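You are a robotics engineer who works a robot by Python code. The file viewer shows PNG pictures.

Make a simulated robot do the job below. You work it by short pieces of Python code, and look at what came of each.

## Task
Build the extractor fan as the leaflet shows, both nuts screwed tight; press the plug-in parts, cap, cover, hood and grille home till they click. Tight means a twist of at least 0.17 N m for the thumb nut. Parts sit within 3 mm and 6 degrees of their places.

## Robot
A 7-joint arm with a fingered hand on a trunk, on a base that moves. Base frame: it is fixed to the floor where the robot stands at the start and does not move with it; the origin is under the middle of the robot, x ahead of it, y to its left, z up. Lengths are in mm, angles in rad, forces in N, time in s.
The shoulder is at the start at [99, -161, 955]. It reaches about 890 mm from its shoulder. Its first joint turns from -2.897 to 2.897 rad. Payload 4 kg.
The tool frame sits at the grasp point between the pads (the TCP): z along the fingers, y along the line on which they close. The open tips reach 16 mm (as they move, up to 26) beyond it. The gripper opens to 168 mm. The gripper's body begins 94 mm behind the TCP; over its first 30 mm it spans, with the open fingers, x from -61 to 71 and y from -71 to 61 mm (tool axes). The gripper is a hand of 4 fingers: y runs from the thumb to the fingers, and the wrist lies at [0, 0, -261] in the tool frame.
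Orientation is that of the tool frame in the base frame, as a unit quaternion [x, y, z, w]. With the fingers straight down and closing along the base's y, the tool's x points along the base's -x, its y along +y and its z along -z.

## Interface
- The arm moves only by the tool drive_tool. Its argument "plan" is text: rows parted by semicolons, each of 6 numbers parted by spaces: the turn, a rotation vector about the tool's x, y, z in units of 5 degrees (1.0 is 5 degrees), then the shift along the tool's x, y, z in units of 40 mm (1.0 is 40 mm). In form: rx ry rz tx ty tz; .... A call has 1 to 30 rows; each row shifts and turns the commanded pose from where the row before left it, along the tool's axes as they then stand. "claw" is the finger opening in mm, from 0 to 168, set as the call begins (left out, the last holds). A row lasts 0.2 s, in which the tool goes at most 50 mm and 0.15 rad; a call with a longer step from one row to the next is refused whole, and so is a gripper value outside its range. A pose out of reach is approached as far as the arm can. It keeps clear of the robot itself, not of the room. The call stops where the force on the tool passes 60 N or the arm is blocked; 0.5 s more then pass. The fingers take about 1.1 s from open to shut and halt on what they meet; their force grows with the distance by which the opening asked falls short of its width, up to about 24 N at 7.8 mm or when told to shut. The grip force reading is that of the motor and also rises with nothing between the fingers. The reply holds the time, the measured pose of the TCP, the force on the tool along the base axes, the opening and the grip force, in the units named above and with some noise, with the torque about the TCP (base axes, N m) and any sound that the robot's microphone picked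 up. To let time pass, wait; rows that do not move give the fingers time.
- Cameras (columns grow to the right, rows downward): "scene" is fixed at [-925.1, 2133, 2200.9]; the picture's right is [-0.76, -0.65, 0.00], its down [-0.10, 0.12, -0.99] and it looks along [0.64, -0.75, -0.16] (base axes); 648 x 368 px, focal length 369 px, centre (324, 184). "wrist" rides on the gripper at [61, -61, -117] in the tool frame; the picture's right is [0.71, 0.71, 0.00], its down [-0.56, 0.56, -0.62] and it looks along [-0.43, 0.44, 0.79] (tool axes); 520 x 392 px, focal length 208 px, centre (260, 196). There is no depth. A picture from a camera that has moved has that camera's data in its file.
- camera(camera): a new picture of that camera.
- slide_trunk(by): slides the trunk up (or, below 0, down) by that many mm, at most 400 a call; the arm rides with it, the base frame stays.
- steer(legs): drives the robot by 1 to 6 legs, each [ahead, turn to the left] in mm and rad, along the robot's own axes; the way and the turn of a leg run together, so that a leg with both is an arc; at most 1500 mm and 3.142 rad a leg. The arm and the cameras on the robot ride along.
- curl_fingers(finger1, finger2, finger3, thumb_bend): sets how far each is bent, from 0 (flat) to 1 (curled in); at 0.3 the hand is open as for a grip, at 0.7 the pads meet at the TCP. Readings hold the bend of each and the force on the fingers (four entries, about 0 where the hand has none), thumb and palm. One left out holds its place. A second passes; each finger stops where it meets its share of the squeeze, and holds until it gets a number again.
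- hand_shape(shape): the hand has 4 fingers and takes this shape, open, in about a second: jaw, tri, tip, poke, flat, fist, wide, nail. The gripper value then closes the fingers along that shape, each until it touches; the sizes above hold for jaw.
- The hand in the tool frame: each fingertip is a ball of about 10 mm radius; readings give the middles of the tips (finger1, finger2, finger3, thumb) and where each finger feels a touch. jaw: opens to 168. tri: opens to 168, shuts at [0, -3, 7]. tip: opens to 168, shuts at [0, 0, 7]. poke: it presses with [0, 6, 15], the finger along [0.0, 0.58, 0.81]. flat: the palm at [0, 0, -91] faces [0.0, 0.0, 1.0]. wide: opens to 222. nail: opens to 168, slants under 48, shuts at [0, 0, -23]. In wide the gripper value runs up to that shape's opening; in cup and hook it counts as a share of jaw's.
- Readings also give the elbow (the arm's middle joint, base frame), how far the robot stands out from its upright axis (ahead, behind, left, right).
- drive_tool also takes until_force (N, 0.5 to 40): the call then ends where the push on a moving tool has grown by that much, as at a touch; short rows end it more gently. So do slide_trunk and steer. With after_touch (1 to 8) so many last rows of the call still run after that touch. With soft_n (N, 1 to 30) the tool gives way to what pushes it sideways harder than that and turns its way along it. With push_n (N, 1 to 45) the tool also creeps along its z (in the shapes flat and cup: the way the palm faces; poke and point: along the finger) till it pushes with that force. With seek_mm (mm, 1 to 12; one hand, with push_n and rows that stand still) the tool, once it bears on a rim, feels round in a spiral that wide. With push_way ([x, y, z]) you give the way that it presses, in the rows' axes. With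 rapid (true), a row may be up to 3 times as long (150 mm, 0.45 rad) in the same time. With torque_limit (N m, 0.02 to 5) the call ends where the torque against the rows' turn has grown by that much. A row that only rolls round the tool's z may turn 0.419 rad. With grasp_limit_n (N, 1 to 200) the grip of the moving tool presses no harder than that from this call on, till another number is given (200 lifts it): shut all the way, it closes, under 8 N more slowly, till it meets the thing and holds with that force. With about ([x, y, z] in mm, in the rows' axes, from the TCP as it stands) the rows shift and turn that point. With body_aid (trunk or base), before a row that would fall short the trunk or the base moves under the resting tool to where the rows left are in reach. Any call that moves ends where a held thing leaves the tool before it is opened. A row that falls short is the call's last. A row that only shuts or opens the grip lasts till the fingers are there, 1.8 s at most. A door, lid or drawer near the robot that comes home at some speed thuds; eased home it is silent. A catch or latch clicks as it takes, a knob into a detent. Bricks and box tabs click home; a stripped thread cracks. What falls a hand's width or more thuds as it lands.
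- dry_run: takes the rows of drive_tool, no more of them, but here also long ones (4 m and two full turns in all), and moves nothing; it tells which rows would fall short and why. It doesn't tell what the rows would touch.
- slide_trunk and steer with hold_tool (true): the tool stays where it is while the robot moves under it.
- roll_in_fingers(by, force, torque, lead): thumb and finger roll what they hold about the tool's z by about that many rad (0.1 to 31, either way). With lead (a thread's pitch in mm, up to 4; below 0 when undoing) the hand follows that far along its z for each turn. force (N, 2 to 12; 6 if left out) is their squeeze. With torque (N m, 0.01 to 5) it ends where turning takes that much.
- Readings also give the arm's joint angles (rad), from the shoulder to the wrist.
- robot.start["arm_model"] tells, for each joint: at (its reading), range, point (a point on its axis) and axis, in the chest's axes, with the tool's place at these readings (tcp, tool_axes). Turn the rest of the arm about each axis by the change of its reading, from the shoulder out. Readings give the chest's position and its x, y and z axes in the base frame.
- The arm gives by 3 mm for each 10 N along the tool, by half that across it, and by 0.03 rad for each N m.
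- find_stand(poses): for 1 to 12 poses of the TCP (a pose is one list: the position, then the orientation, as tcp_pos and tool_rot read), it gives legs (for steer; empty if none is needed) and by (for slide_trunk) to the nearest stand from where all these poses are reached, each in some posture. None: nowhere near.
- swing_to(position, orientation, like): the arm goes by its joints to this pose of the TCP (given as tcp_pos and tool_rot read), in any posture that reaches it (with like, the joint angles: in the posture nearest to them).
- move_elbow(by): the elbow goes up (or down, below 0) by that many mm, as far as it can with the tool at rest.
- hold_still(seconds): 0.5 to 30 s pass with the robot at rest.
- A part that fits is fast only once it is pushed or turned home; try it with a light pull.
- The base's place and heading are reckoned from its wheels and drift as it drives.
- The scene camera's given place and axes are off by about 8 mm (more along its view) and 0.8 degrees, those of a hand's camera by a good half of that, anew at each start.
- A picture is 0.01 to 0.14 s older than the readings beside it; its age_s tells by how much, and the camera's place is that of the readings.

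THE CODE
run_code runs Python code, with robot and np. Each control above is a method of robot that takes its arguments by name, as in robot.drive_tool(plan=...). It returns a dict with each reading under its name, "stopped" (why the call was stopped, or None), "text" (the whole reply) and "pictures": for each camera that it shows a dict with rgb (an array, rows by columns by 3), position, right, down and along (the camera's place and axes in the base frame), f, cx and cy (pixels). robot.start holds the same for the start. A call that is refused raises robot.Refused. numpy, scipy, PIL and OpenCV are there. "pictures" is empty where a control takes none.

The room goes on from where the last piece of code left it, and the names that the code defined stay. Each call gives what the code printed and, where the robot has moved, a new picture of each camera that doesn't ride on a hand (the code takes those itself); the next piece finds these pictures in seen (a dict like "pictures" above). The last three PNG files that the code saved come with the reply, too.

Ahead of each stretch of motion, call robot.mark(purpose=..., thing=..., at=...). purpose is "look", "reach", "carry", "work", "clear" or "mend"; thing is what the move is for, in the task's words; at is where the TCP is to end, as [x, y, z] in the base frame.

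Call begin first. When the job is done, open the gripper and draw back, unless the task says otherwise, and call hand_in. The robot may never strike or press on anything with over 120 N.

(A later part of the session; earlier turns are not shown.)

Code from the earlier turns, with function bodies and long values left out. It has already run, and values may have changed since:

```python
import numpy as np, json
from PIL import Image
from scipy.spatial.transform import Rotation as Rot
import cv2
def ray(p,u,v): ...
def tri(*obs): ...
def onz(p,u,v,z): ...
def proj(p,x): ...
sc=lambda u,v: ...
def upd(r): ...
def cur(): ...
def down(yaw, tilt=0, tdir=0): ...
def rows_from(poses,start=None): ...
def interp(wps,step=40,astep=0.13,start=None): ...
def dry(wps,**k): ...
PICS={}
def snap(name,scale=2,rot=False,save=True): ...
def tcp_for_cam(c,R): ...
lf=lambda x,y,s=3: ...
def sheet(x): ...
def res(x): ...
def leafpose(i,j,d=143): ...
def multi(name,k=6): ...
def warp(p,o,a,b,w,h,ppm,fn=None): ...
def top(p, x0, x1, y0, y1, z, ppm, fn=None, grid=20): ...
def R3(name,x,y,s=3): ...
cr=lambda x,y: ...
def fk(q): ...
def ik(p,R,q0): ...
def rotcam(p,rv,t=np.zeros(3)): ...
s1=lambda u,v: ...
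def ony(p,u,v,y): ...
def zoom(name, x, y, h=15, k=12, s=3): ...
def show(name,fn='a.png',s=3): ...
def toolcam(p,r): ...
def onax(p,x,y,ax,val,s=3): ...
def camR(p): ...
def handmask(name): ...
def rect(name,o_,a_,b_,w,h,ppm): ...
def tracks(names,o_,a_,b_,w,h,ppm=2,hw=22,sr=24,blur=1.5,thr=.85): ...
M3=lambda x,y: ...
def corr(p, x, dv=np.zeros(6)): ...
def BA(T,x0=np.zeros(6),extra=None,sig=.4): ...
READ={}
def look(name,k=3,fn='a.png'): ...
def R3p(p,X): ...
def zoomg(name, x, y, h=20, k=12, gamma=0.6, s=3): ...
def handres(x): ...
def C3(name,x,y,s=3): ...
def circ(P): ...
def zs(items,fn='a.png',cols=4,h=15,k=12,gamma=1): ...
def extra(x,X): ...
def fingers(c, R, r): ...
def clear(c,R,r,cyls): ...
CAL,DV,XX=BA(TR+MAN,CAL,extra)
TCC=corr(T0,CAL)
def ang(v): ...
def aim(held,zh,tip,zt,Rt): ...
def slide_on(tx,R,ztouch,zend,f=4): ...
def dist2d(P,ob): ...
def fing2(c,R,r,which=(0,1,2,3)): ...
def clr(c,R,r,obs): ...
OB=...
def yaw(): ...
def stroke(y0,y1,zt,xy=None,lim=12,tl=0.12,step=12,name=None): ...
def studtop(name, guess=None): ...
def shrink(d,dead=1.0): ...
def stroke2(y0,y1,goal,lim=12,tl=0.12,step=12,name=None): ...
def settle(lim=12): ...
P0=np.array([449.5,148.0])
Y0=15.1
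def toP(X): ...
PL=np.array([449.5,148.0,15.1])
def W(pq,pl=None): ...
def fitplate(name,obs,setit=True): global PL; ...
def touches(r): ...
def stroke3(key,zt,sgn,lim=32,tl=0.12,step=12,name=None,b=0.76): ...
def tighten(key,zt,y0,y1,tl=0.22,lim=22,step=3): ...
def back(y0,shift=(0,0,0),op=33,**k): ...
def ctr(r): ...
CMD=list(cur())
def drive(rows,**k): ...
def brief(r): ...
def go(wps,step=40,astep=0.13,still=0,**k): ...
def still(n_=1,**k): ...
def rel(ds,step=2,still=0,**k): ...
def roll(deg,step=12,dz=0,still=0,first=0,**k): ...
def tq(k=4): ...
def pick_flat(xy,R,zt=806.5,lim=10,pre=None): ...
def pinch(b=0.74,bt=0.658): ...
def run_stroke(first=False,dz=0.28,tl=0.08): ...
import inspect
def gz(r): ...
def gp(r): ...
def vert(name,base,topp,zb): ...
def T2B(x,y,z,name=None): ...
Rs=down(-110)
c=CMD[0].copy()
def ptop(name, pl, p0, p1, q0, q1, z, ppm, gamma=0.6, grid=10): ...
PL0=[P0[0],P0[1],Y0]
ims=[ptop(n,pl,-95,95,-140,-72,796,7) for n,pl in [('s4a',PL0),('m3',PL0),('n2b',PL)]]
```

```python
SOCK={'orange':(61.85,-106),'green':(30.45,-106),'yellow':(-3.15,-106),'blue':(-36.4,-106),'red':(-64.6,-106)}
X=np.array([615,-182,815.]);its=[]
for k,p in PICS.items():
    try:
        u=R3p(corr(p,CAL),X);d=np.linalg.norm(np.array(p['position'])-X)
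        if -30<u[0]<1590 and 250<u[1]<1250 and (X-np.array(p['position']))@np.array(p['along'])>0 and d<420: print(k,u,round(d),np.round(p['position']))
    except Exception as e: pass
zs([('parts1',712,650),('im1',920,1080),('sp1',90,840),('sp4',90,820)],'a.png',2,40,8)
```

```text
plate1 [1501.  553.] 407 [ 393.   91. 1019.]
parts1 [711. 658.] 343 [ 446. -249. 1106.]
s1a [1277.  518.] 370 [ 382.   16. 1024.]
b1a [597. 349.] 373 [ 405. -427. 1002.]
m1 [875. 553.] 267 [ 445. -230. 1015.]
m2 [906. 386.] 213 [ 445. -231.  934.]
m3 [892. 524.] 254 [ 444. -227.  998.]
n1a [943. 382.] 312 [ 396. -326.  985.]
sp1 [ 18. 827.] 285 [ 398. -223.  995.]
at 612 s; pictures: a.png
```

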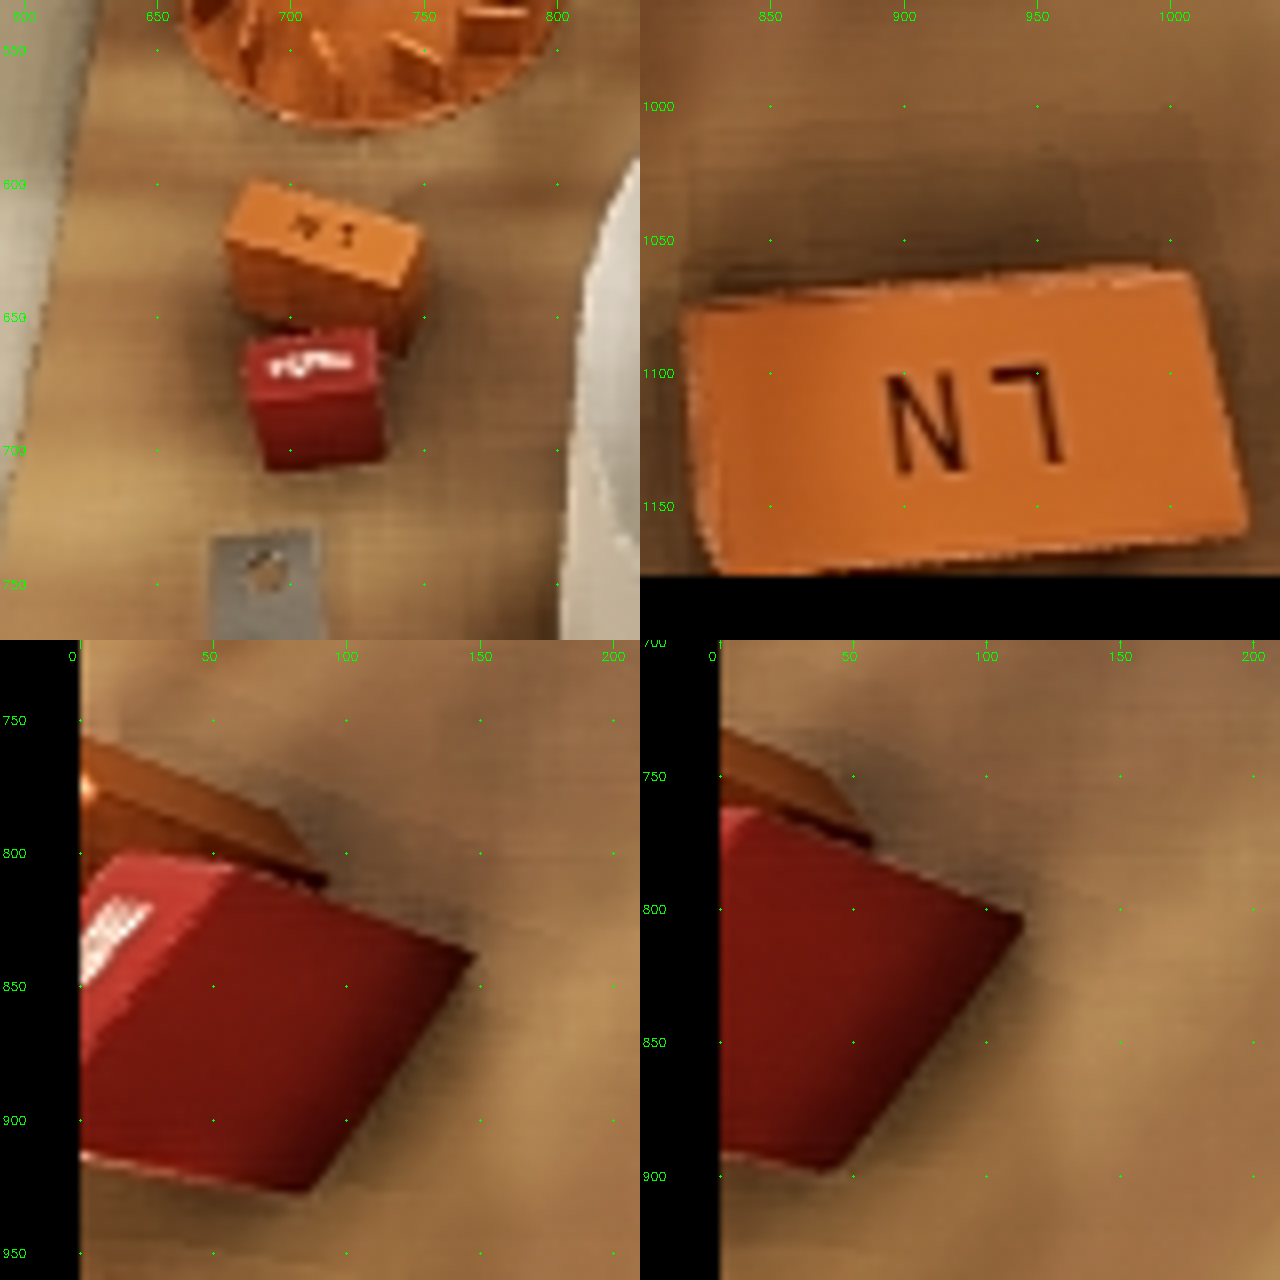

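```python
for a,b in [((685,599),(816,1077)),((750,617),(1008,1061)),((741,639),(1029,1160))]:
    print('or',tri(C3('parts1',*a),C3('im1',*b)))
for z in (820,824,828): print(z,[T2B(*u,z,'im1')[:2].round(1) for u in [(816,1077),(1008,1061),(1029,1160),(827,1180)]])
print('red bottom',[onz(*C3('parts1',*u),788.7)[:2].round(1) for u in [(690,708),(736,704)]],[T2B(*u,788.7,'sp1')[:2].round(1) for u in [(86,928),(149,839)]])
print(vert('parts1',(690,708),(684,676),788.7),vert('parts1',(736,704),(733,672),788.7),vert('sp1',(149,839),(60,806),788.7))
for z in (818,822,826): print(z,[onz(*C3('parts1',*u),z)[:2].round(1) for u in [(684,676),(733,672),(732,653),(683,657)]])
print('orange bottom',T2B(93,811,788.7,'sp1'),onz(*C3('parts1',742,666),788.7))
# hood outline at board level from im1 and cp1
print([ (T2B(*u,788.7,'im1')[:2].round(1), np.linalg.norm(T2B(*u,788.7,'im1')[:2]-[583.5,-307.5]).round(1)) for u in [(1290,903),(1235,955),(1207,1020),(1205,1100)]])
```

```text
or (array([ 650.6, -155.2,  813.2]), [2.6, 2.6])
or (array([ 643.7, -196.1,  814.1]), [1.6, 1.6])
or (array([ 628. , -193.6,  814.4]), [2.0, 2.0])
820 [array([ 649.4, -152.8]), array([ 643.1, -192.9]), array([ 627.8, -190.2]), array([ 633.8, -150.8])]
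824 [array([ 649.5, -152.6]), array([ 643.3, -191.8]), array([ 628.5, -189.1]), array([ 634.3, -150.7])]
828 [array([ 649.6, -152.4]), array([ 643.6, -190.6]), array([ 629.1, -188. ]), array([ 634.7, -150.6])]
red bottom [array([ 596. , -171.9]), array([ 602.6, -196.6])] [array([ 597.6, -167.6]), array([ 605.5, -191.5])]
(array([ 596. , -171.9,  788.7]), (np.float64(0.9433981132056459), np.float64(823.95))) (array([ 602.6, -196.6,  788.7]), (np.float64(0.49999999999997724), np.float64(823.95))) (array([ 605.1, -191.2,  788.7]), (np.float64(0.20000000000001705), np.float64(819.7)))
818 [array([ 599.6, -171.2]), array([ 606.1, -195.9]), array([ 617.5, -193. ]), array([ 610.8, -167.7])]
822 [array([ 597.5, -172.2]), array([ 603.9, -196.7]), array([ 615.1, -193.7]), array([ 608.5, -168.8])]
826 [array([ 595.4, -173.3]), array([ 601.7, -197.4]), array([ 612.7, -194.5]), array([ 606.2, -169.9])]
orange bottom [ 630.51990026 -189.4939991   788.7       ] [ 627.1 -195.   788.7]
[(array([ 656.8, -296.5]), np.float64(74.1)), (array([ 648.9, -272.7]), np.float64(74.0)), (array([ 637.7, -256. ]), np.float64(74.7)), (array([ 623.6, -245.5]), np.float64(73.8))]
at 612 s; pictures: none, as the robot has not moved
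```

```python
OB['hood']=('c',585,-306,72.5,898);OB['rim']=('c',585,-306,57,921)
robot.mark(purpose='reach',thing='blue plug-in',at=[857.3,-504.4,826])
Rb=down(-94)
wps=[((440,120,928),down(-108),35),((510,-90,935),down(-103),48),((650,-175,940),down(-99),48),((800,-350,925),down(-96),48),((852,-490,895),Rb,45),((857,-504,878),Rb,15)]
print(dry(wps)['text'][:30])
r=go(wps,claw=36,still=1)
look('bl1')
```

```text
22 every row is in reach
fingertips at the last pose, as now bent (base frame): [[861.0, -480.0, 871.0], [883.0, -505.0, 870.0], [857.0, -528.0, 871.0], [834.0, -502.0, 871.0]]
every row is in reach
fingerti
ok | 616.6 [855.9, -504.4, 875.4] [-0.4, 0.3, -0.7] [0.0, 0.01, 0.01] 36.8 0.1 | yaw -94.3 tilt 0.2 0.1 | off [-0.8 -0.3 -1.8] | ff [0.0, 0.0, 0.0, 0.1, 0.0]
at 617 s; pictures: scene, a.png
```

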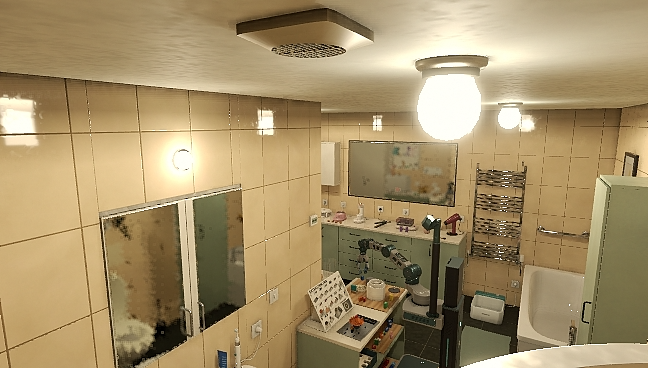

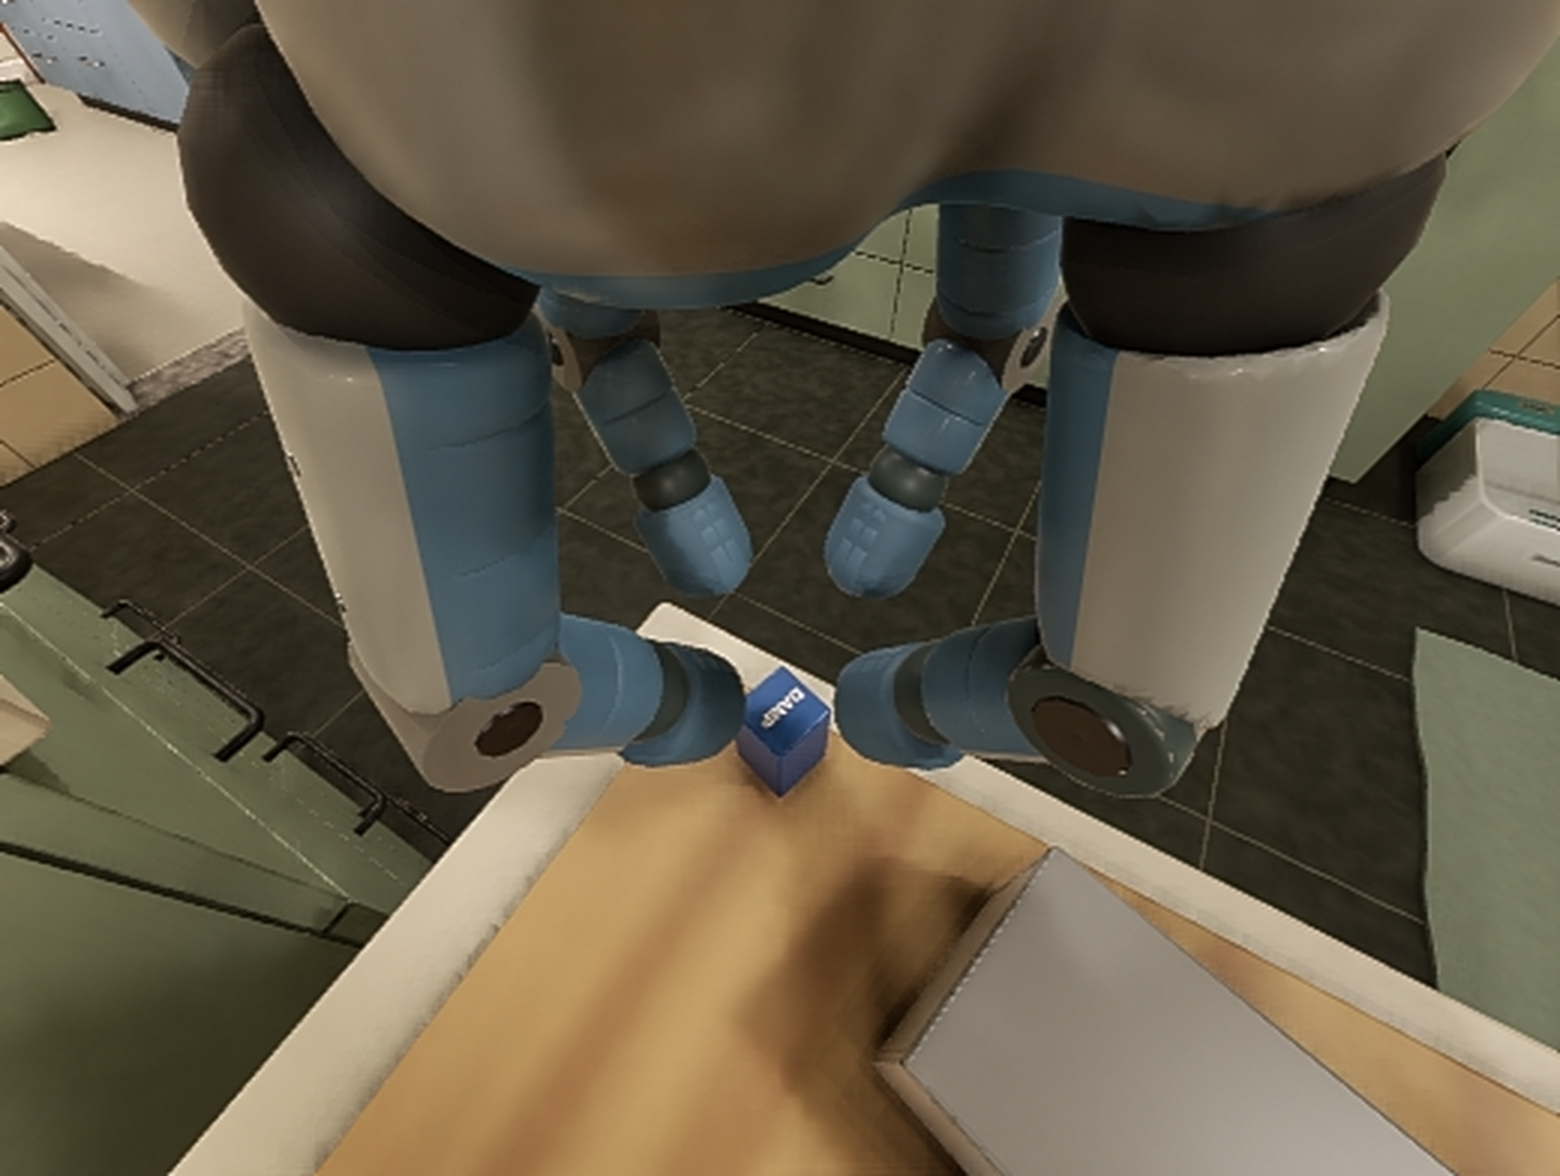

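```python
zs([('bl1',783,730)],'a.png',1,27,16,0.7)
```

```text
at 617 s; pictures: a.png
```

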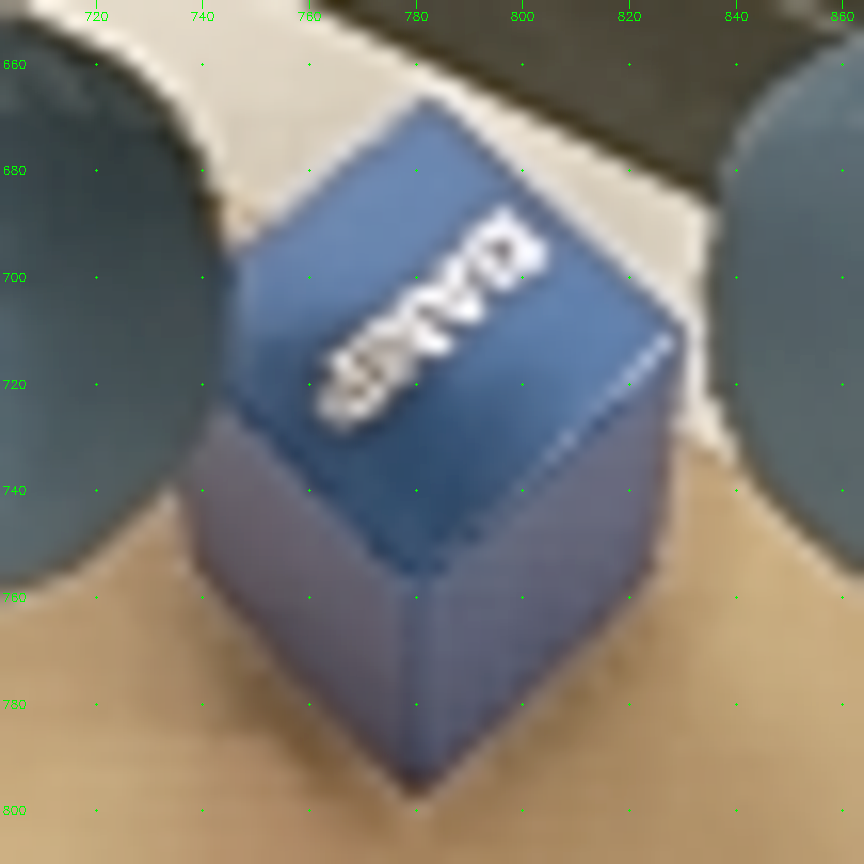

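```python
from scipy.optimize import least_squares
def pose(name):
    rr=READ[name];return np.array(rr['tcp_pos']),Rot.from_quat(rr['tool_rot'])
def B2P(X,name=None):
    c_,R_=pose(name) if name else cur();return pix(R_.inv().apply(np.array(X,float)-c_))
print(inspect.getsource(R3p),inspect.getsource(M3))
```

```text
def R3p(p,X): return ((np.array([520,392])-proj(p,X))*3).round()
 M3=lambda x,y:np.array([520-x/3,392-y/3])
at 617 s; pictures: none, as the robot has not moved
```

```python
def pix(Xt): return (np.array([520,392])-proj(TCC,np.array(Xt,float)))*3
def boxfit(obs,x0,zb=788.7,fix={}):
    # obs: (name,(sx,sy,top),(u,v)); params cx,cy,yaw,w(x),l(y),h
    names=['cx','cy','yaw','w','l','h'];free=[i for i,n in enumerate(names) if n not in fix]
    def full(v):
        x=np.array(x0,float);x[free]=v
        for n,val in fix.items(): x[names.index(n)]=val
        return x
    def f(v):
        x=full(v);Rz=Rot.from_euler('z',x[2],degrees=True)
        return np.concatenate([B2P(np.array([x[0],x[1],zb])+Rz.apply([s[0]*x[3]/2,s[1]*x[4]/2,s[2]*x[5]]),n)-np.array(u) for n,s,u in obs])
    o=least_squares(f,np.array(x0,float)[free]);x=full(o.x);print(dict(zip(names,x.round(2))),'res',o.fun.round(1));return x
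bx=boxfit([('bl1',(1,-1,1),(782.5,665.5)),('bl1',(-1,-1,1),(831,710.5)),('bl1',(-1,1,1),(780.5,758)),('bl1',(-1,1,0),(780,798.5)),('bl1',(-1,-1,0),(825,756)),('bl1',(1,1,0),(737.5,753.5))],[857,-504,-4,21,21,35])
```

```text
{'cx': np.float64(857.02), 'cy': np.float64(-503.33), 'yaw': np.float64(-5.33), 'w': np.float64(21.1), 'l': np.float64(20.99), 'h': np.float64(34.18)} res [-0.3  0.2  0.4  0.2 -0.5 -0.3  0.3  0.   0.1 -0.1  0.   0.1]
at 617 s; pictures: none, as the robot has not moved
```

```python
def pick_jaw(xy,R,zg,lim=16,zs=None,need=4):
    r=go([((*xy,zg+26),R,18)]) if cur()[0][2]>zg+30 else None
    r=go([((*xy,zg+12),R,7),((*xy,zg),R,5)],until_force=3)
    if r['stopped']: raise RuntimeError('touch')
    r=still(4,claw=0,grasp_limit_n=lim);print(r['fingertips'],ctr(r))
    if min(r['finger forces'][i] for i in (0,1,2,4))<need: raise RuntimeError('grip')
    return r
Rb=down(-95.3)
r=pick_jaw(np.array([857.3,-503.3]),Rb,822)
zb_=cur()[0][2]-788.7;print('bottom in tool',zb_)
S=W(SOCK['blue'])[:2];Rp=down(PL[2]-90);print(S)
robot.mark(purpose='carry',thing='blue plug-in',at=[*S.round(1),819])
c=CMD[0].copy()
wps=[((c[0],c[1],836),Rb,8),((c[0]-3,c[1]+3,890),Rb,28),((800,-350,935),down(-93),48),((650,-175,945),down(-90),48),((500,-75,925),down(-87),48),((S[0]+16,S[1]-18,872),Rp,42),((S[0]+12,S[1]-14,856),Rp,16)]
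r=go(wps,still=1)
look('bl2')
```

```text
ok | 617.6 [856.8, -504.4, 848.1] [-1.2, -0.3, 0.5] [0.01, 0.0, 0.0] 36.8 0.1 | yaw -95.4 tilt 0.1 0.1 | off [-0.3 -0.8  0.1] | ff [0.0, 0.1, 0.0, 0.0, 0.1]
ok | 619.2 [857.0, -504.1, 820.9] [0.1, 0.0, -0.4] [0.0, -0.02, 0.0] 36.8 0.0 | yaw -95.4 tilt 0.1 0.1 | off [-0.2 -0.6 -0.8] | ff [0.0, 0.1, 0.1, 0.0, 0.0]
ok | 621.2 [857.0, -503.9, 821.0] [0.2, -0.1, -0.3] [0.01, 0.0, 0.02] 17.8 15.7 | yaw -95.4 tilt 0.1 0.1 | off [-0.2 -0.4 -0.7] | ff [13.8, 15.4, 14.0, 15.9, 0.0]
     mean force: [-0.21, 0.01, -0.01] | touch: [[9.8, -0.4, 5.3], [-0.2, 11.9, 6.9], [-12.7, -0.4, 6.2], [0.2, -10.0, 6.2]]
[[16.4, 0.1, 6.0], [0.2, 18.5, 7.3], [-17.9, 0.2, 6.0], [-0.2, -17.6, 6.0]] [-1.4, 1.0, 0]
bottom in tool 32.299999999999955
[404.9366362   36.04339142]
ok | 626.2 [416.8, 21.4, 853.9] [-0.6, 0.2, 0.3] [0.02, 0.01, 0.02] 17.9 16.0 | yaw -83.7 tilt 0.0 -0.3 | off [-0.1 -0.4 -1.5] | ff [13.8, 15.5, 13.6, 15.3, 0.0]
     touch: [[9.9, 0.6, 6.4], [0.5, 12.1, 5.9], [-12.3, 0.5, 6.4], [0.2, -10.3, 5.3]]
at 626 s; pictures: scene, a.png
```

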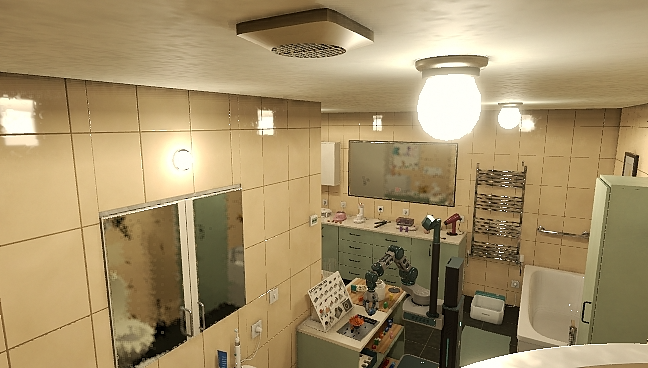

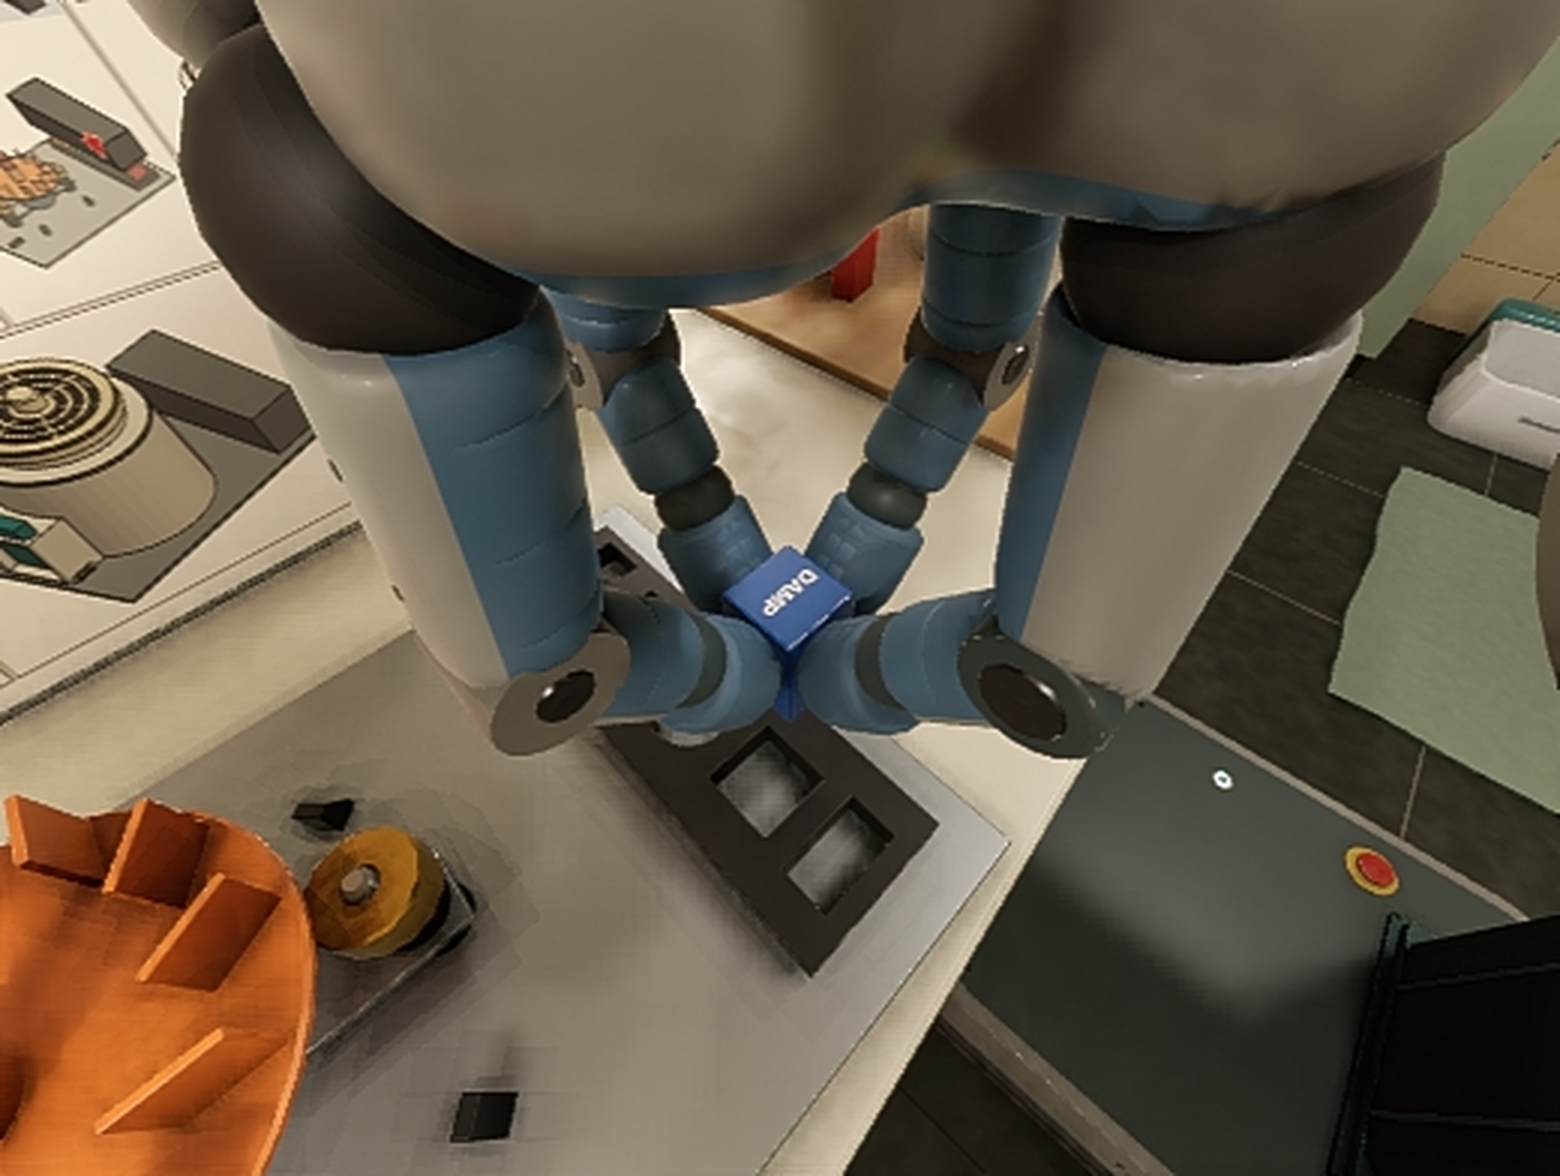

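```python
zs([('bl2',788,632)],'a.png',1,34,13,0.7)
zs([('bl2',830,850)],'b.png',1,50,10,0.55)
```

```text
at 626 s; pictures: a.png, b.png
```

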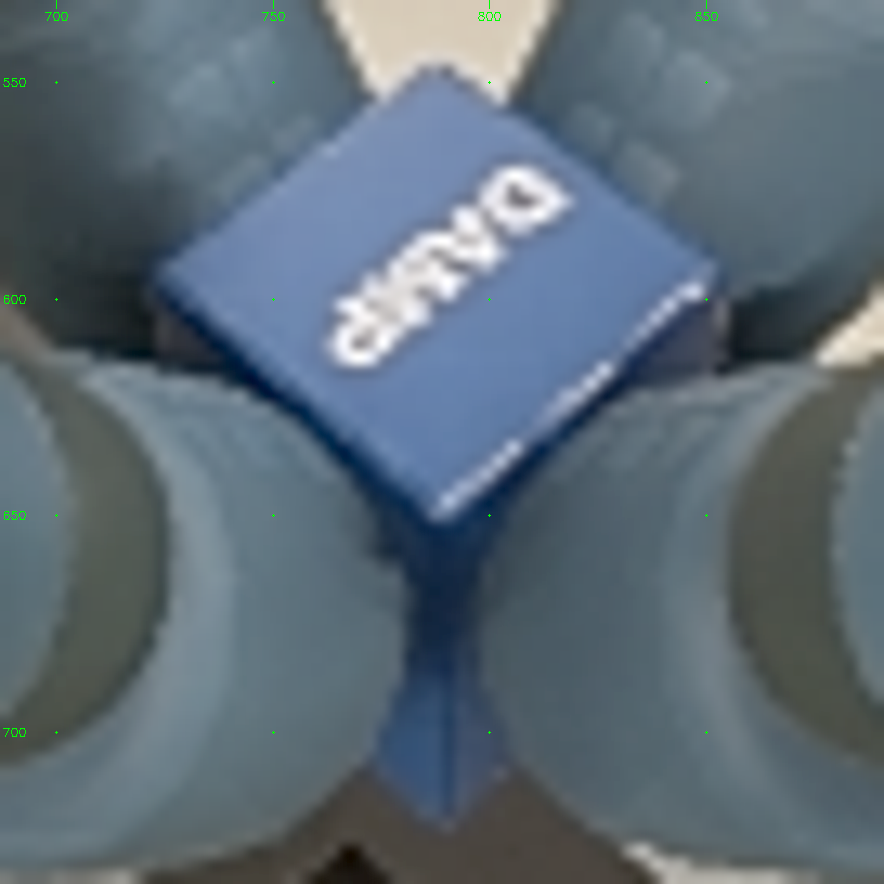

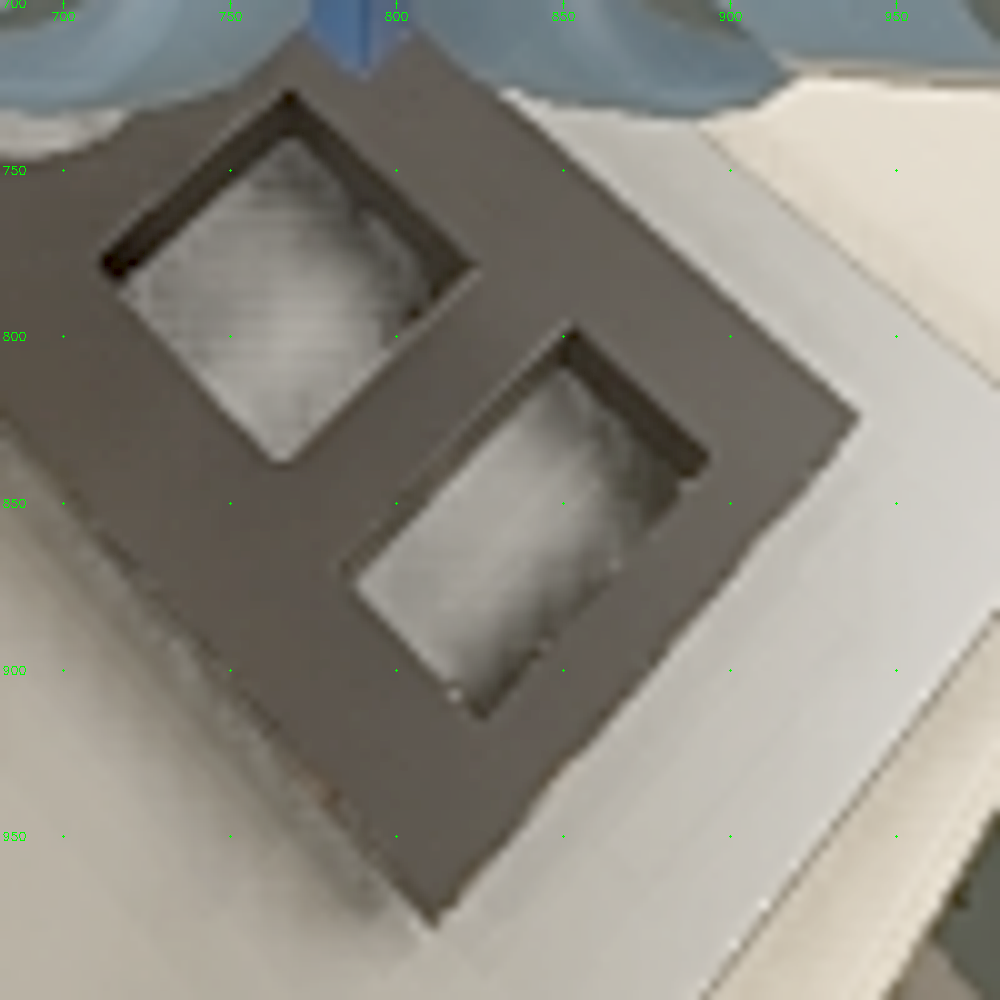

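```python
def heldfit(obs,dims,zbot,wz=1.0,wt=0.4):
    # box in tool frame; obs ((sx,sy,top),(u,v)); returns bottom centre and rotation
    def P(x,s): return np.array(x[:3])+Rot.from_euler('zxy',x[3:6],degrees=True).apply([s[0]*dims[0]/2,s[1]*dims[1]/2,-s[2]*dims[2]])
    def f(x): return np.concatenate([pix(P(x,s))-np.array(u) for s,u in obs]+[[(x[2]-zbot)*wz,x[4]*wt,x[5]*wt]])
    o=least_squares(f,[0,0,zbot,0,0,0]);print('held bottom',o.x[:3].round(2),'turn',o.x[3].round(2),'tilt',o.x[4:].round(2),'res',o.fun.round(1));return o.x
def sockfit(name,obs,z=796):
    P=np.array([T2B(*u,z,name)[:2] for u in obs]);ctr_=P.mean(0)
    e=[P[(i+1)%4]-P[i] for i in range(4)];an=[(np.degrees(np.arctan2(v[1],v[0]))-PL[2]+45)%90-45 for v in e]
    print('socket',ctr_.round(2),'sides',[round(np.linalg.norm(v),1) for v in e],'yaw',np.round(np.array(an)+PL[2],1));return ctr_
h=heldfit([((1,-1,1),(788.5,653.5)),((-1,1,1),(787.5,544)),((1,1,1),(721,594.5)),((-1,-1,1),(854.5,594.5)),((1,-1,0),(790,723.5))],(21,21,34.2),32.3)
s=sockfit('bl2',[(768,725.5),(824,778.5),(765,840),(710.5,778)])
s2=sockfit('bl2',[(853,797),(894.5,837),(826,916.5),(783,871)])
a,b=T2B(939.5,824,796),T2B(811,977,796);print('strip end',a,b,np.linalg.norm(a-b),np.degrees(np.arctan2(*(b-a)[1::-1]))-90)
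a2=T2B(840,733,796);print('strip side',np.degrees(np.arctan2(*(a2-a)[1::-1])), np.degrees(np.arctan2(*(T2B(682,828,796)-b)[1::-1])))
print(W(SOCK['blue']),W(SOCK['red']))
```

```text
held bottom [-0.56 -0.42 29.89] turn -0.2 tilt [ 0.53 -1.09] res [-0.3 -1.2  0.2  1.   0.7  1.3 -0.1  0.1 -0.5 -0.8 -2.4  0.2 -0.4]
socket [405.73  37.41] sides [np.float64(23.0), np.float64(23.6), np.float64(23.2), np.float64(22.8)] yaw [6.5 7.2 4.6 6.7]
socket [377.68  34.59] sides [np.float64(15.0), np.float64(27.1), np.float64(15.1), np.float64(27.6)] yaw [5.4 6.6 7.1 6.3]
strip end [366.67236311   8.26592304 796.        ] [361.1015909   58.52855017 796.        ] 50.57039834607603 6.324467270243716
strip side 5.550644097004181 6.291934109422133
[404.9366362   36.04339142   0.        ] [376.90530645  32.96369131   0.        ]
at 626 s; pictures: none, as the robot has not moved
```

```python
ob=[((1,-1,1),(788.5,653.5)),((-1,1,1),(787.5,544)),((1,1,1),(721,594.5)),((-1,-1,1),(854.5,594.5)),((1,-1,0),(790,723.5))]
for dims in [(21,21,36),(21.5,21.5,34.5),(22,22,34),(22,22,32)]: print(dims,end=' ');heldfit(ob,dims,32.3,wz=5)
```

```text
(21, 21, 36) held bottom [-1.36  0.32 32.22] turn -0.19 tilt [-0.2  -1.82] res [-0.3 -1.   0.2  0.4  1.   1.2 -0.4  0.  -0.4 -0.4 -0.4 -0.1 -0.7]
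(21.5, 21.5, 34.5) held bottom [-1.58  0.56 32.23] turn -0.2 tilt [ 0.68 -0.94] res [-0.3 -1.1  0.2  0.9  0.3  1.2  0.3  0.  -0.5 -0.8 -0.4  0.3 -0.4]
(22, 22, 34) held bottom [-1.74  0.72 32.32] turn -0.2 tilt [ 1.04 -0.59] res [-0.3 -0.6  0.2  0.2 -0.9  1.   1.5 -0.2 -0.5 -0.4  0.1  0.4 -0.2]
(22, 22, 32) held bottom [-1.92  0.94 32.13] turn -0.21 tilt [2.12 0.53] res [-0.3 -1.8  0.2  2.7  0.2  1.8  0.5  0.5 -0.6 -2.5 -0.9  0.8  0.2]
at 626 s; pictures: none, as the robot has not moved
```

```python
def rect(name,cx,cy,hx,hy,z,ppm=5,ang=0):
    c_,R_=pose(name);Rz=Rot.from_euler('z',ang,degrees=True)
    u,v=np.meshgrid(np.arange(-hx,hx,1/ppm),np.arange(-hy,hy,1/ppm))
    X=Rz.apply(np.c_[u.ravel(),v.ravel(),0*u.ravel()])+[cx,cy,z]
    Xt=R_.inv().apply(X-c_)-np.array(TCC['position']);d=Xt@np.array(TCC['along'])
    px=TCC['cx']+TCC['f']*(Xt@np.array(TCC['right']))/d-0.5;py=TCC['cy']+TCC['f']*(Xt@np.array(TCC['down']))/d-0.5
    return cv2.remap(np.array(PICS[name]['rgb']).astype(np.float32),px.reshape(u.shape).astype(np.float32),py.reshape(u.shape).astype(np.float32),cv2.INTER_CUBIC)
def reg(n0,n1,cx,cy,hx,hy,z,ang=None,m=5,fn=None):
    # shift of the scene as seen in n1 against n0 (base xy)
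    ang=PL[2] if ang is None else ang;ppm=5
    g=lambda im:cv2.GaussianBlur(np.sqrt(np.clip(im.mean(2),1,255)),(0,0),1.5)
    A=rect(n0,cx,cy,hx,hy,z,ppm,ang);B=rect(n1,cx,cy,hx+m,hy+m,z,ppm,ang)
    hp=lambda a:(a-cv2.GaussianBlur(a,(0,0),8)).astype(np.float32)
    S_=cv2.matchTemplate(hp(g(B)),hp(g(A)),cv2.TM_CCOEFF_NORMED);i,j=np.unravel_index(S_.argmax(),S_.shape)
    d=Rot.from_euler('z',ang,degrees=True).apply([j/ppm-m,i/ppm-m,0])[:2];print('reg shift',d.round(2),'score',S_.max().round(2))
    if fn: Image.fromarray(np.clip(255*(np.clip(np.hstack([np.pad(A,((m*ppm,)*2,(m*ppm,)*2,(0,0))),B]),0,255)/255)**.6,0,255).astype(np.uint8)).resize((int((hx+m)*ppm*8),int((hy+m)*ppm*4))).save(fn)
    return d
def over(target,hb,z,R=None,step=8):
    c,Rm=cur();Rn=R or CMD[1];d=np.array(target[:2])-(c+(Rn*CMD[1].inv()*Rm).apply(hb))[:2];print('move',d.round(2))
    p=CMD[0].copy();return go([((p[0]+d[0],p[1]+d[1],z+min(3,max(0,(p[2]-z)/2))),Rn,step),((p[0]+d[0],p[1]+d[1],z),Rn,3)],still=1)
hb=np.array([-1.5,0.5,32.3])
r=over(s,hb,833)
look('bl3',fn=None);sh_=reg('bl2','bl3',*W((-67,-101))[:2],15,19,796,fn='a.png')
c,R=cur();print('left',(s+sh_-(c+R.apply(hb))[:2]).round(2))
```

```text
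move [-11.91  17.44]
ok | 627.6 [404.7, 38.9, 831.1] [0.2, -0.3, -0.3] [0.02, 0.02, -0.01] 18.2 16.1 | yaw -83.7 tilt 0.0 -0.3 | off [-0.2 -0.3 -1.3] | ff [14.7, 15.6, 13.8, 15.4, 0.1]
     touch: [[10.8, -0.2, 6.0], [-0.1, 11.9, 5.6], [-11.8, -0.3, 5.4], [0.2, -10.6, 6.4]]
reg shift [-0.8  -0.09] score 0.68
left [-0.61 -0.15]
at 628 s; pictures: scene, a.png
```

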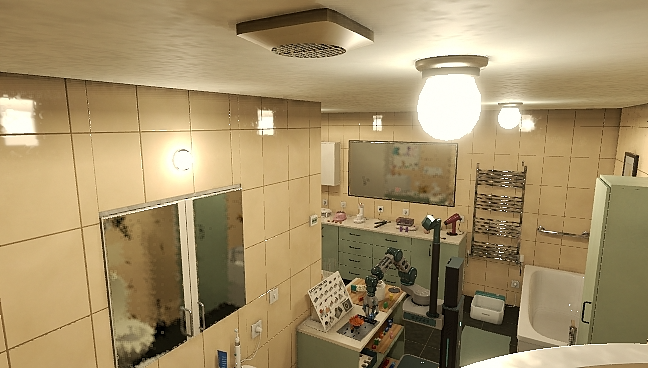

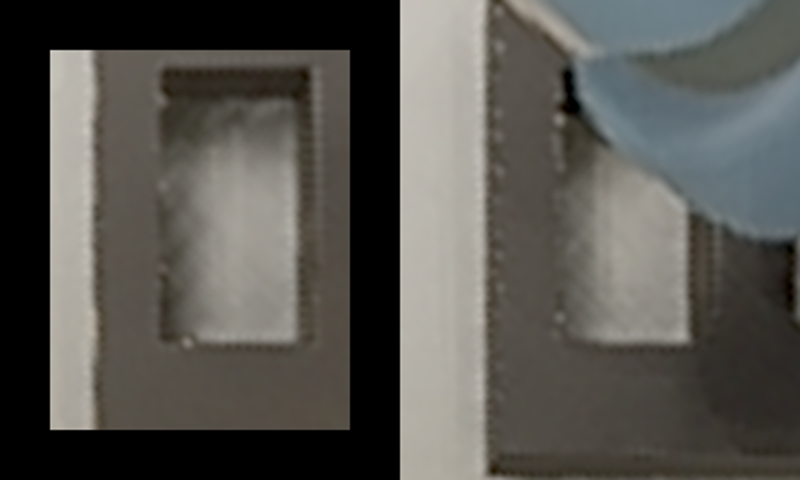

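```python
robot.mark(purpose='work',thing='blue plug-in',at=[404.2,38.8,818])
r=rel([(-0.5,-0.1,-1.5,1.5),(0,0,-15,1.5)],until_force=4)
```

```text
stopped in row 12: the force on the tool changed by as much as was asked | 630.7 [405.8, 39.1, 817.7] [1.2, -0.2, -0.8] [0.03, -0.01, 0.0] 18.1 15.7 | yaw -83.7 tilt 0.0 -0.3 | off [1.4 0.  0. ] | ff [15.2, 16.4, 14.0, 15.4, 0.1]
     touch: [[9.8, 0.5, 5.8], [0.0, 12.0, 5.7], [-12.1, 0.3, 5.3], [0.0, -10.1, 7.0]] | heard: snap
at 631 s; pictures: scene
```

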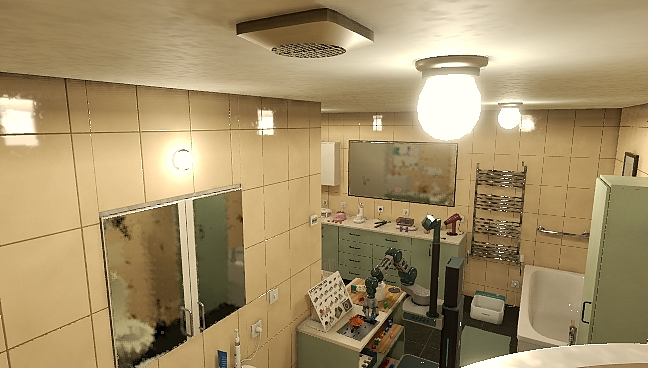

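```python
r=rel([(0,0,3,0.8)],until_force=2.5)
if not r['stopped']: raise RuntimeError('came free')
robot.mark(purpose='clear',thing='blue plug-in',at=[405,39,860])
r=still(1,claw=33)
c=CMD[0].copy()
r=go([((c[0],c[1],830),Rp,6),((c[0],c[1],858),Rp,22)])
look('bl4')
```

```text
stopped in row 3: the force on the tool changed by as much as was asked | 631.8 [405.9, 39.1, 817.6] [1.9, -1.0, -0.7] [0.0, 0.01, -0.03] 18.6 15.7 | yaw -83.7 tilt 0.0 -0.3 | off [ 1.5  0.  -0.1] | ff [14.8, 15.9, 14.1, 14.4, 0.0]
     touch: [[10.1, -0.2, 6.1], [-0.7, 12.0, 6.3], [-12.4, -0.1, 5.9], [-0.8, -10.3, 5.7]]
ok | 632.8 [403.3, 39.0, 817.7] [-0.1, -0.5, 0.9] [0.0, -0.02, 0.01] 35.3 0.1 | yaw -83.7 tilt -0.1 -0.2 | off [-1.1 -0.1  0. ] | ff [0.1, 0.1, 0.1, 0.0, 0.1]
     mean force: [0.93, -0.66, 0.41]
ok | 634.3 [403.6, 39.7, 858.7] [-0.7, 0.2, 0.7] [0.0, 0.0, 0.02] 34.9 0.0 | yaw -83.7 tilt -0.0 0.2 | off [-0.6  0.4  0.5] | ff [0.0, 0.1, 0.0, 0.1, 0.0]
at 634 s; pictures: scene, a.png
```

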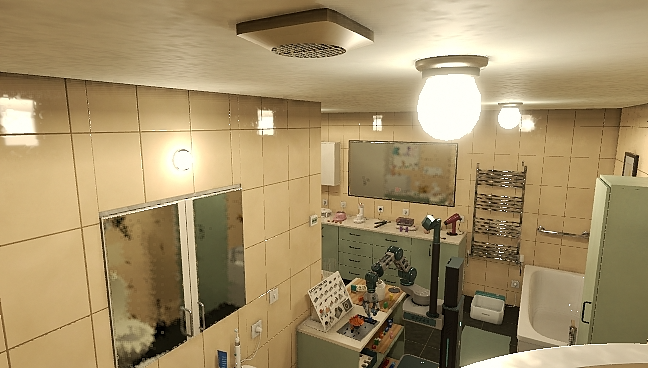

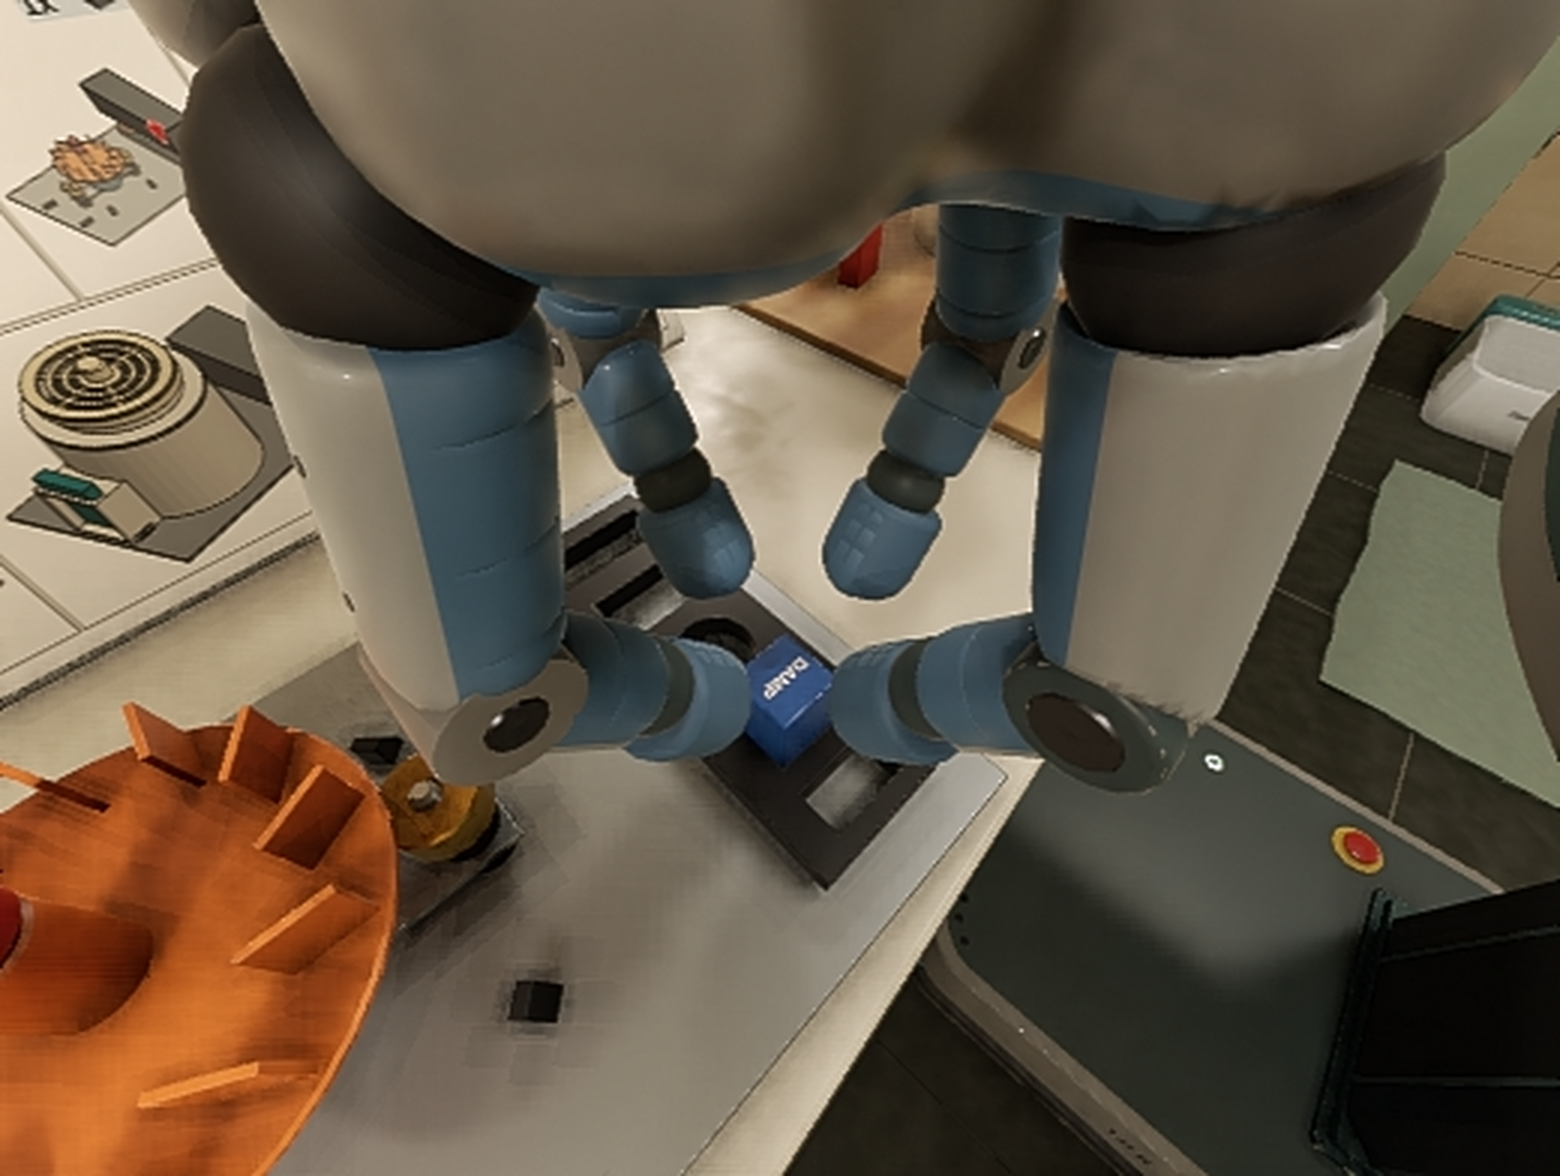

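```python
OB.update({'orange':('b',638.7,-171.4,7.8,20,-8.8,823),'flap':('b',763,-248,28,7,8,855)})
OB.pop('spacer',None)
red=np.array([607.8,-177.7])
for ps in (-163.5,-159):
  for tl in (0,4,6,8):
    for td in (ps+90,ps-90):
        R_=down(ps,tl,td);up=-R_.apply([0,0,1])
        if tl and up[1]<0: continue
        c_=np.r_[red,814]-R_.apply([0,0,7.5])
        print(ps,tl,td,up.round(2),clr(c_,R_,[None,26.5,None,26.5],{k:OB[k] for k in ('hood','rim','orange','flap')}))
S=W(SOCK['red'])[:2]
for ps in (-173.7,6.3): print(ps,dry([((450,-60,900),down((ps-83)/2),45),((*S,850),down(ps),45),((*S,818),down(ps),45)])['text'][:200])
```

```text
-163.5 0 -73.5 [-0. -0.  1.] {'hood': -2.5, 'rim': 13.0, 'orange': 8.2, 'flap': 89.5}
-163.5 0 -253.5 [-0. -0.  1.] {'hood': -2.5, 'rim': 13.0, 'orange': 8.2, 'flap': 89.5}
-163.5 4 -73.5 [-0.02  0.07  1.  ] {'hood': 0.2, 'rim': 15.7, 'orange': 8.2, 'flap': 92.4}
-163.5 6 -73.5 [-0.03  0.1   0.99] {'hood': 1.6, 'rim': 17.1, 'orange': 8.1, 'flap': 93.6}
-163.5 8 -73.5 [-0.04  0.13  0.99] {'hood': 3.1, 'rim': 18.6, 'orange': 8.0, 'flap': 94.8}
-159 0 -69 [-0. -0.  1.] {'hood': 1.0, 'rim': 16.5, 'orange': 6.4, 'flap': 94.6}
-159 0 -249 [-0. -0.  1.] {'hood': 1.0, 'rim': 16.5, 'orange': 6.4, 'flap': 94.6}
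-159 4 -69 [-0.02  0.07  1.  ] {'hood': 3.3, 'rim': 18.8, 'orange': 6.3, 'flap': 96.9}
-159 6 -69 [-0.04  0.1   0.99] {'hood': 4.6, 'rim': 20.1, 'orange': 6.3, 'flap': 98.1}
-159 8 -69 [-0.05  0.13  0.99] {'hood': 6.0, 'rim': 21.5, 'orange': 6.2, 'flap': 99.4}
14 every row is in reach
fingertips at the last pose, as now bent (base frame): [[403.0, 35.0, 811.0], [380.0, 7.0, 811.0], [351.0, 30.0, 811.0], [374.0, 58.0, 811.0]]
-173.7 every row is in reach
fingertips at the last pose, as now bent (base frame): [[403.0, 35.0, 811.0], [380.0, 7.0, 811.0], [351.0, 30.0, 811.0], [374.0, 58.0, 811.0]]
14 every row is in reach
fingertips at the last pose, as now bent (base frame): [[351.0, 30.0, 811.0], [374.0, 58.0, 811.0], [403.0, 35.0, 811.0], [380.0, 7.0, 811.0]]
6.3 every row is in reach
fingertips at the last pose, as now bent (base frame): [[351.0, 30.0, 811.0], [374.0, 58.0, 811.0], [403.0, 35.0, 811.0], [380.0, 7.0, 811.0]]
at 634 s; pictures: scene
```

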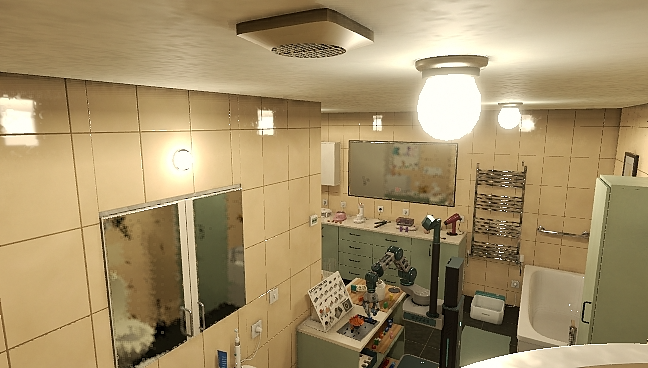

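```python
robot.mark(purpose='reach',thing='red plug-in',at=[607.8,-177.7,821])
Rr=down(-159.5,4,-69.5)
wps=[((425,10,880),down(-92),30),((520,-120,905),down(-130),45),((598,-168,892),Rr,35),((606,-173,880),Rr,14)]
print(dry(wps)['text'][:30])
r=go(wps)
r=upd(robot.curl_fingers(finger1=0.04,finger3=0.04,finger2=0.615,thumb_bend=0.61));print(r['fingertips'],r['bend'])
look('rd1')
```

```text
14 every row is in reach
fingertips at the last pose, as now bent (base frame): [[631.0, -165.0, 874.0], [616.0, -198.0, 875.0], [582.0, -183.0, 874.0], [597.0, -149.0, 872.0]]
every row is in reach
fingerti
ok | 637.3 [606.3, -173.9, 879.4] [0.4, -0.5, -0.8] [0.01, 0.01, -0.03] 34.9 0.0 | yaw -159.5 tilt -3.8 -1.1 | off [ 0.2 -0.6 -0.4] | ff [0.0, 0.0, 0.1, 0.0, 0.0]
[[55.5, 0.1, 11.3], [0.4, 28.1, 5.7], [-55.5, 0.1, 11.7], [-0.1, -27.8, 4.9]] [0.48, 0.61, 0.48, 0.61]
at 639 s; pictures: scene, a.png
```

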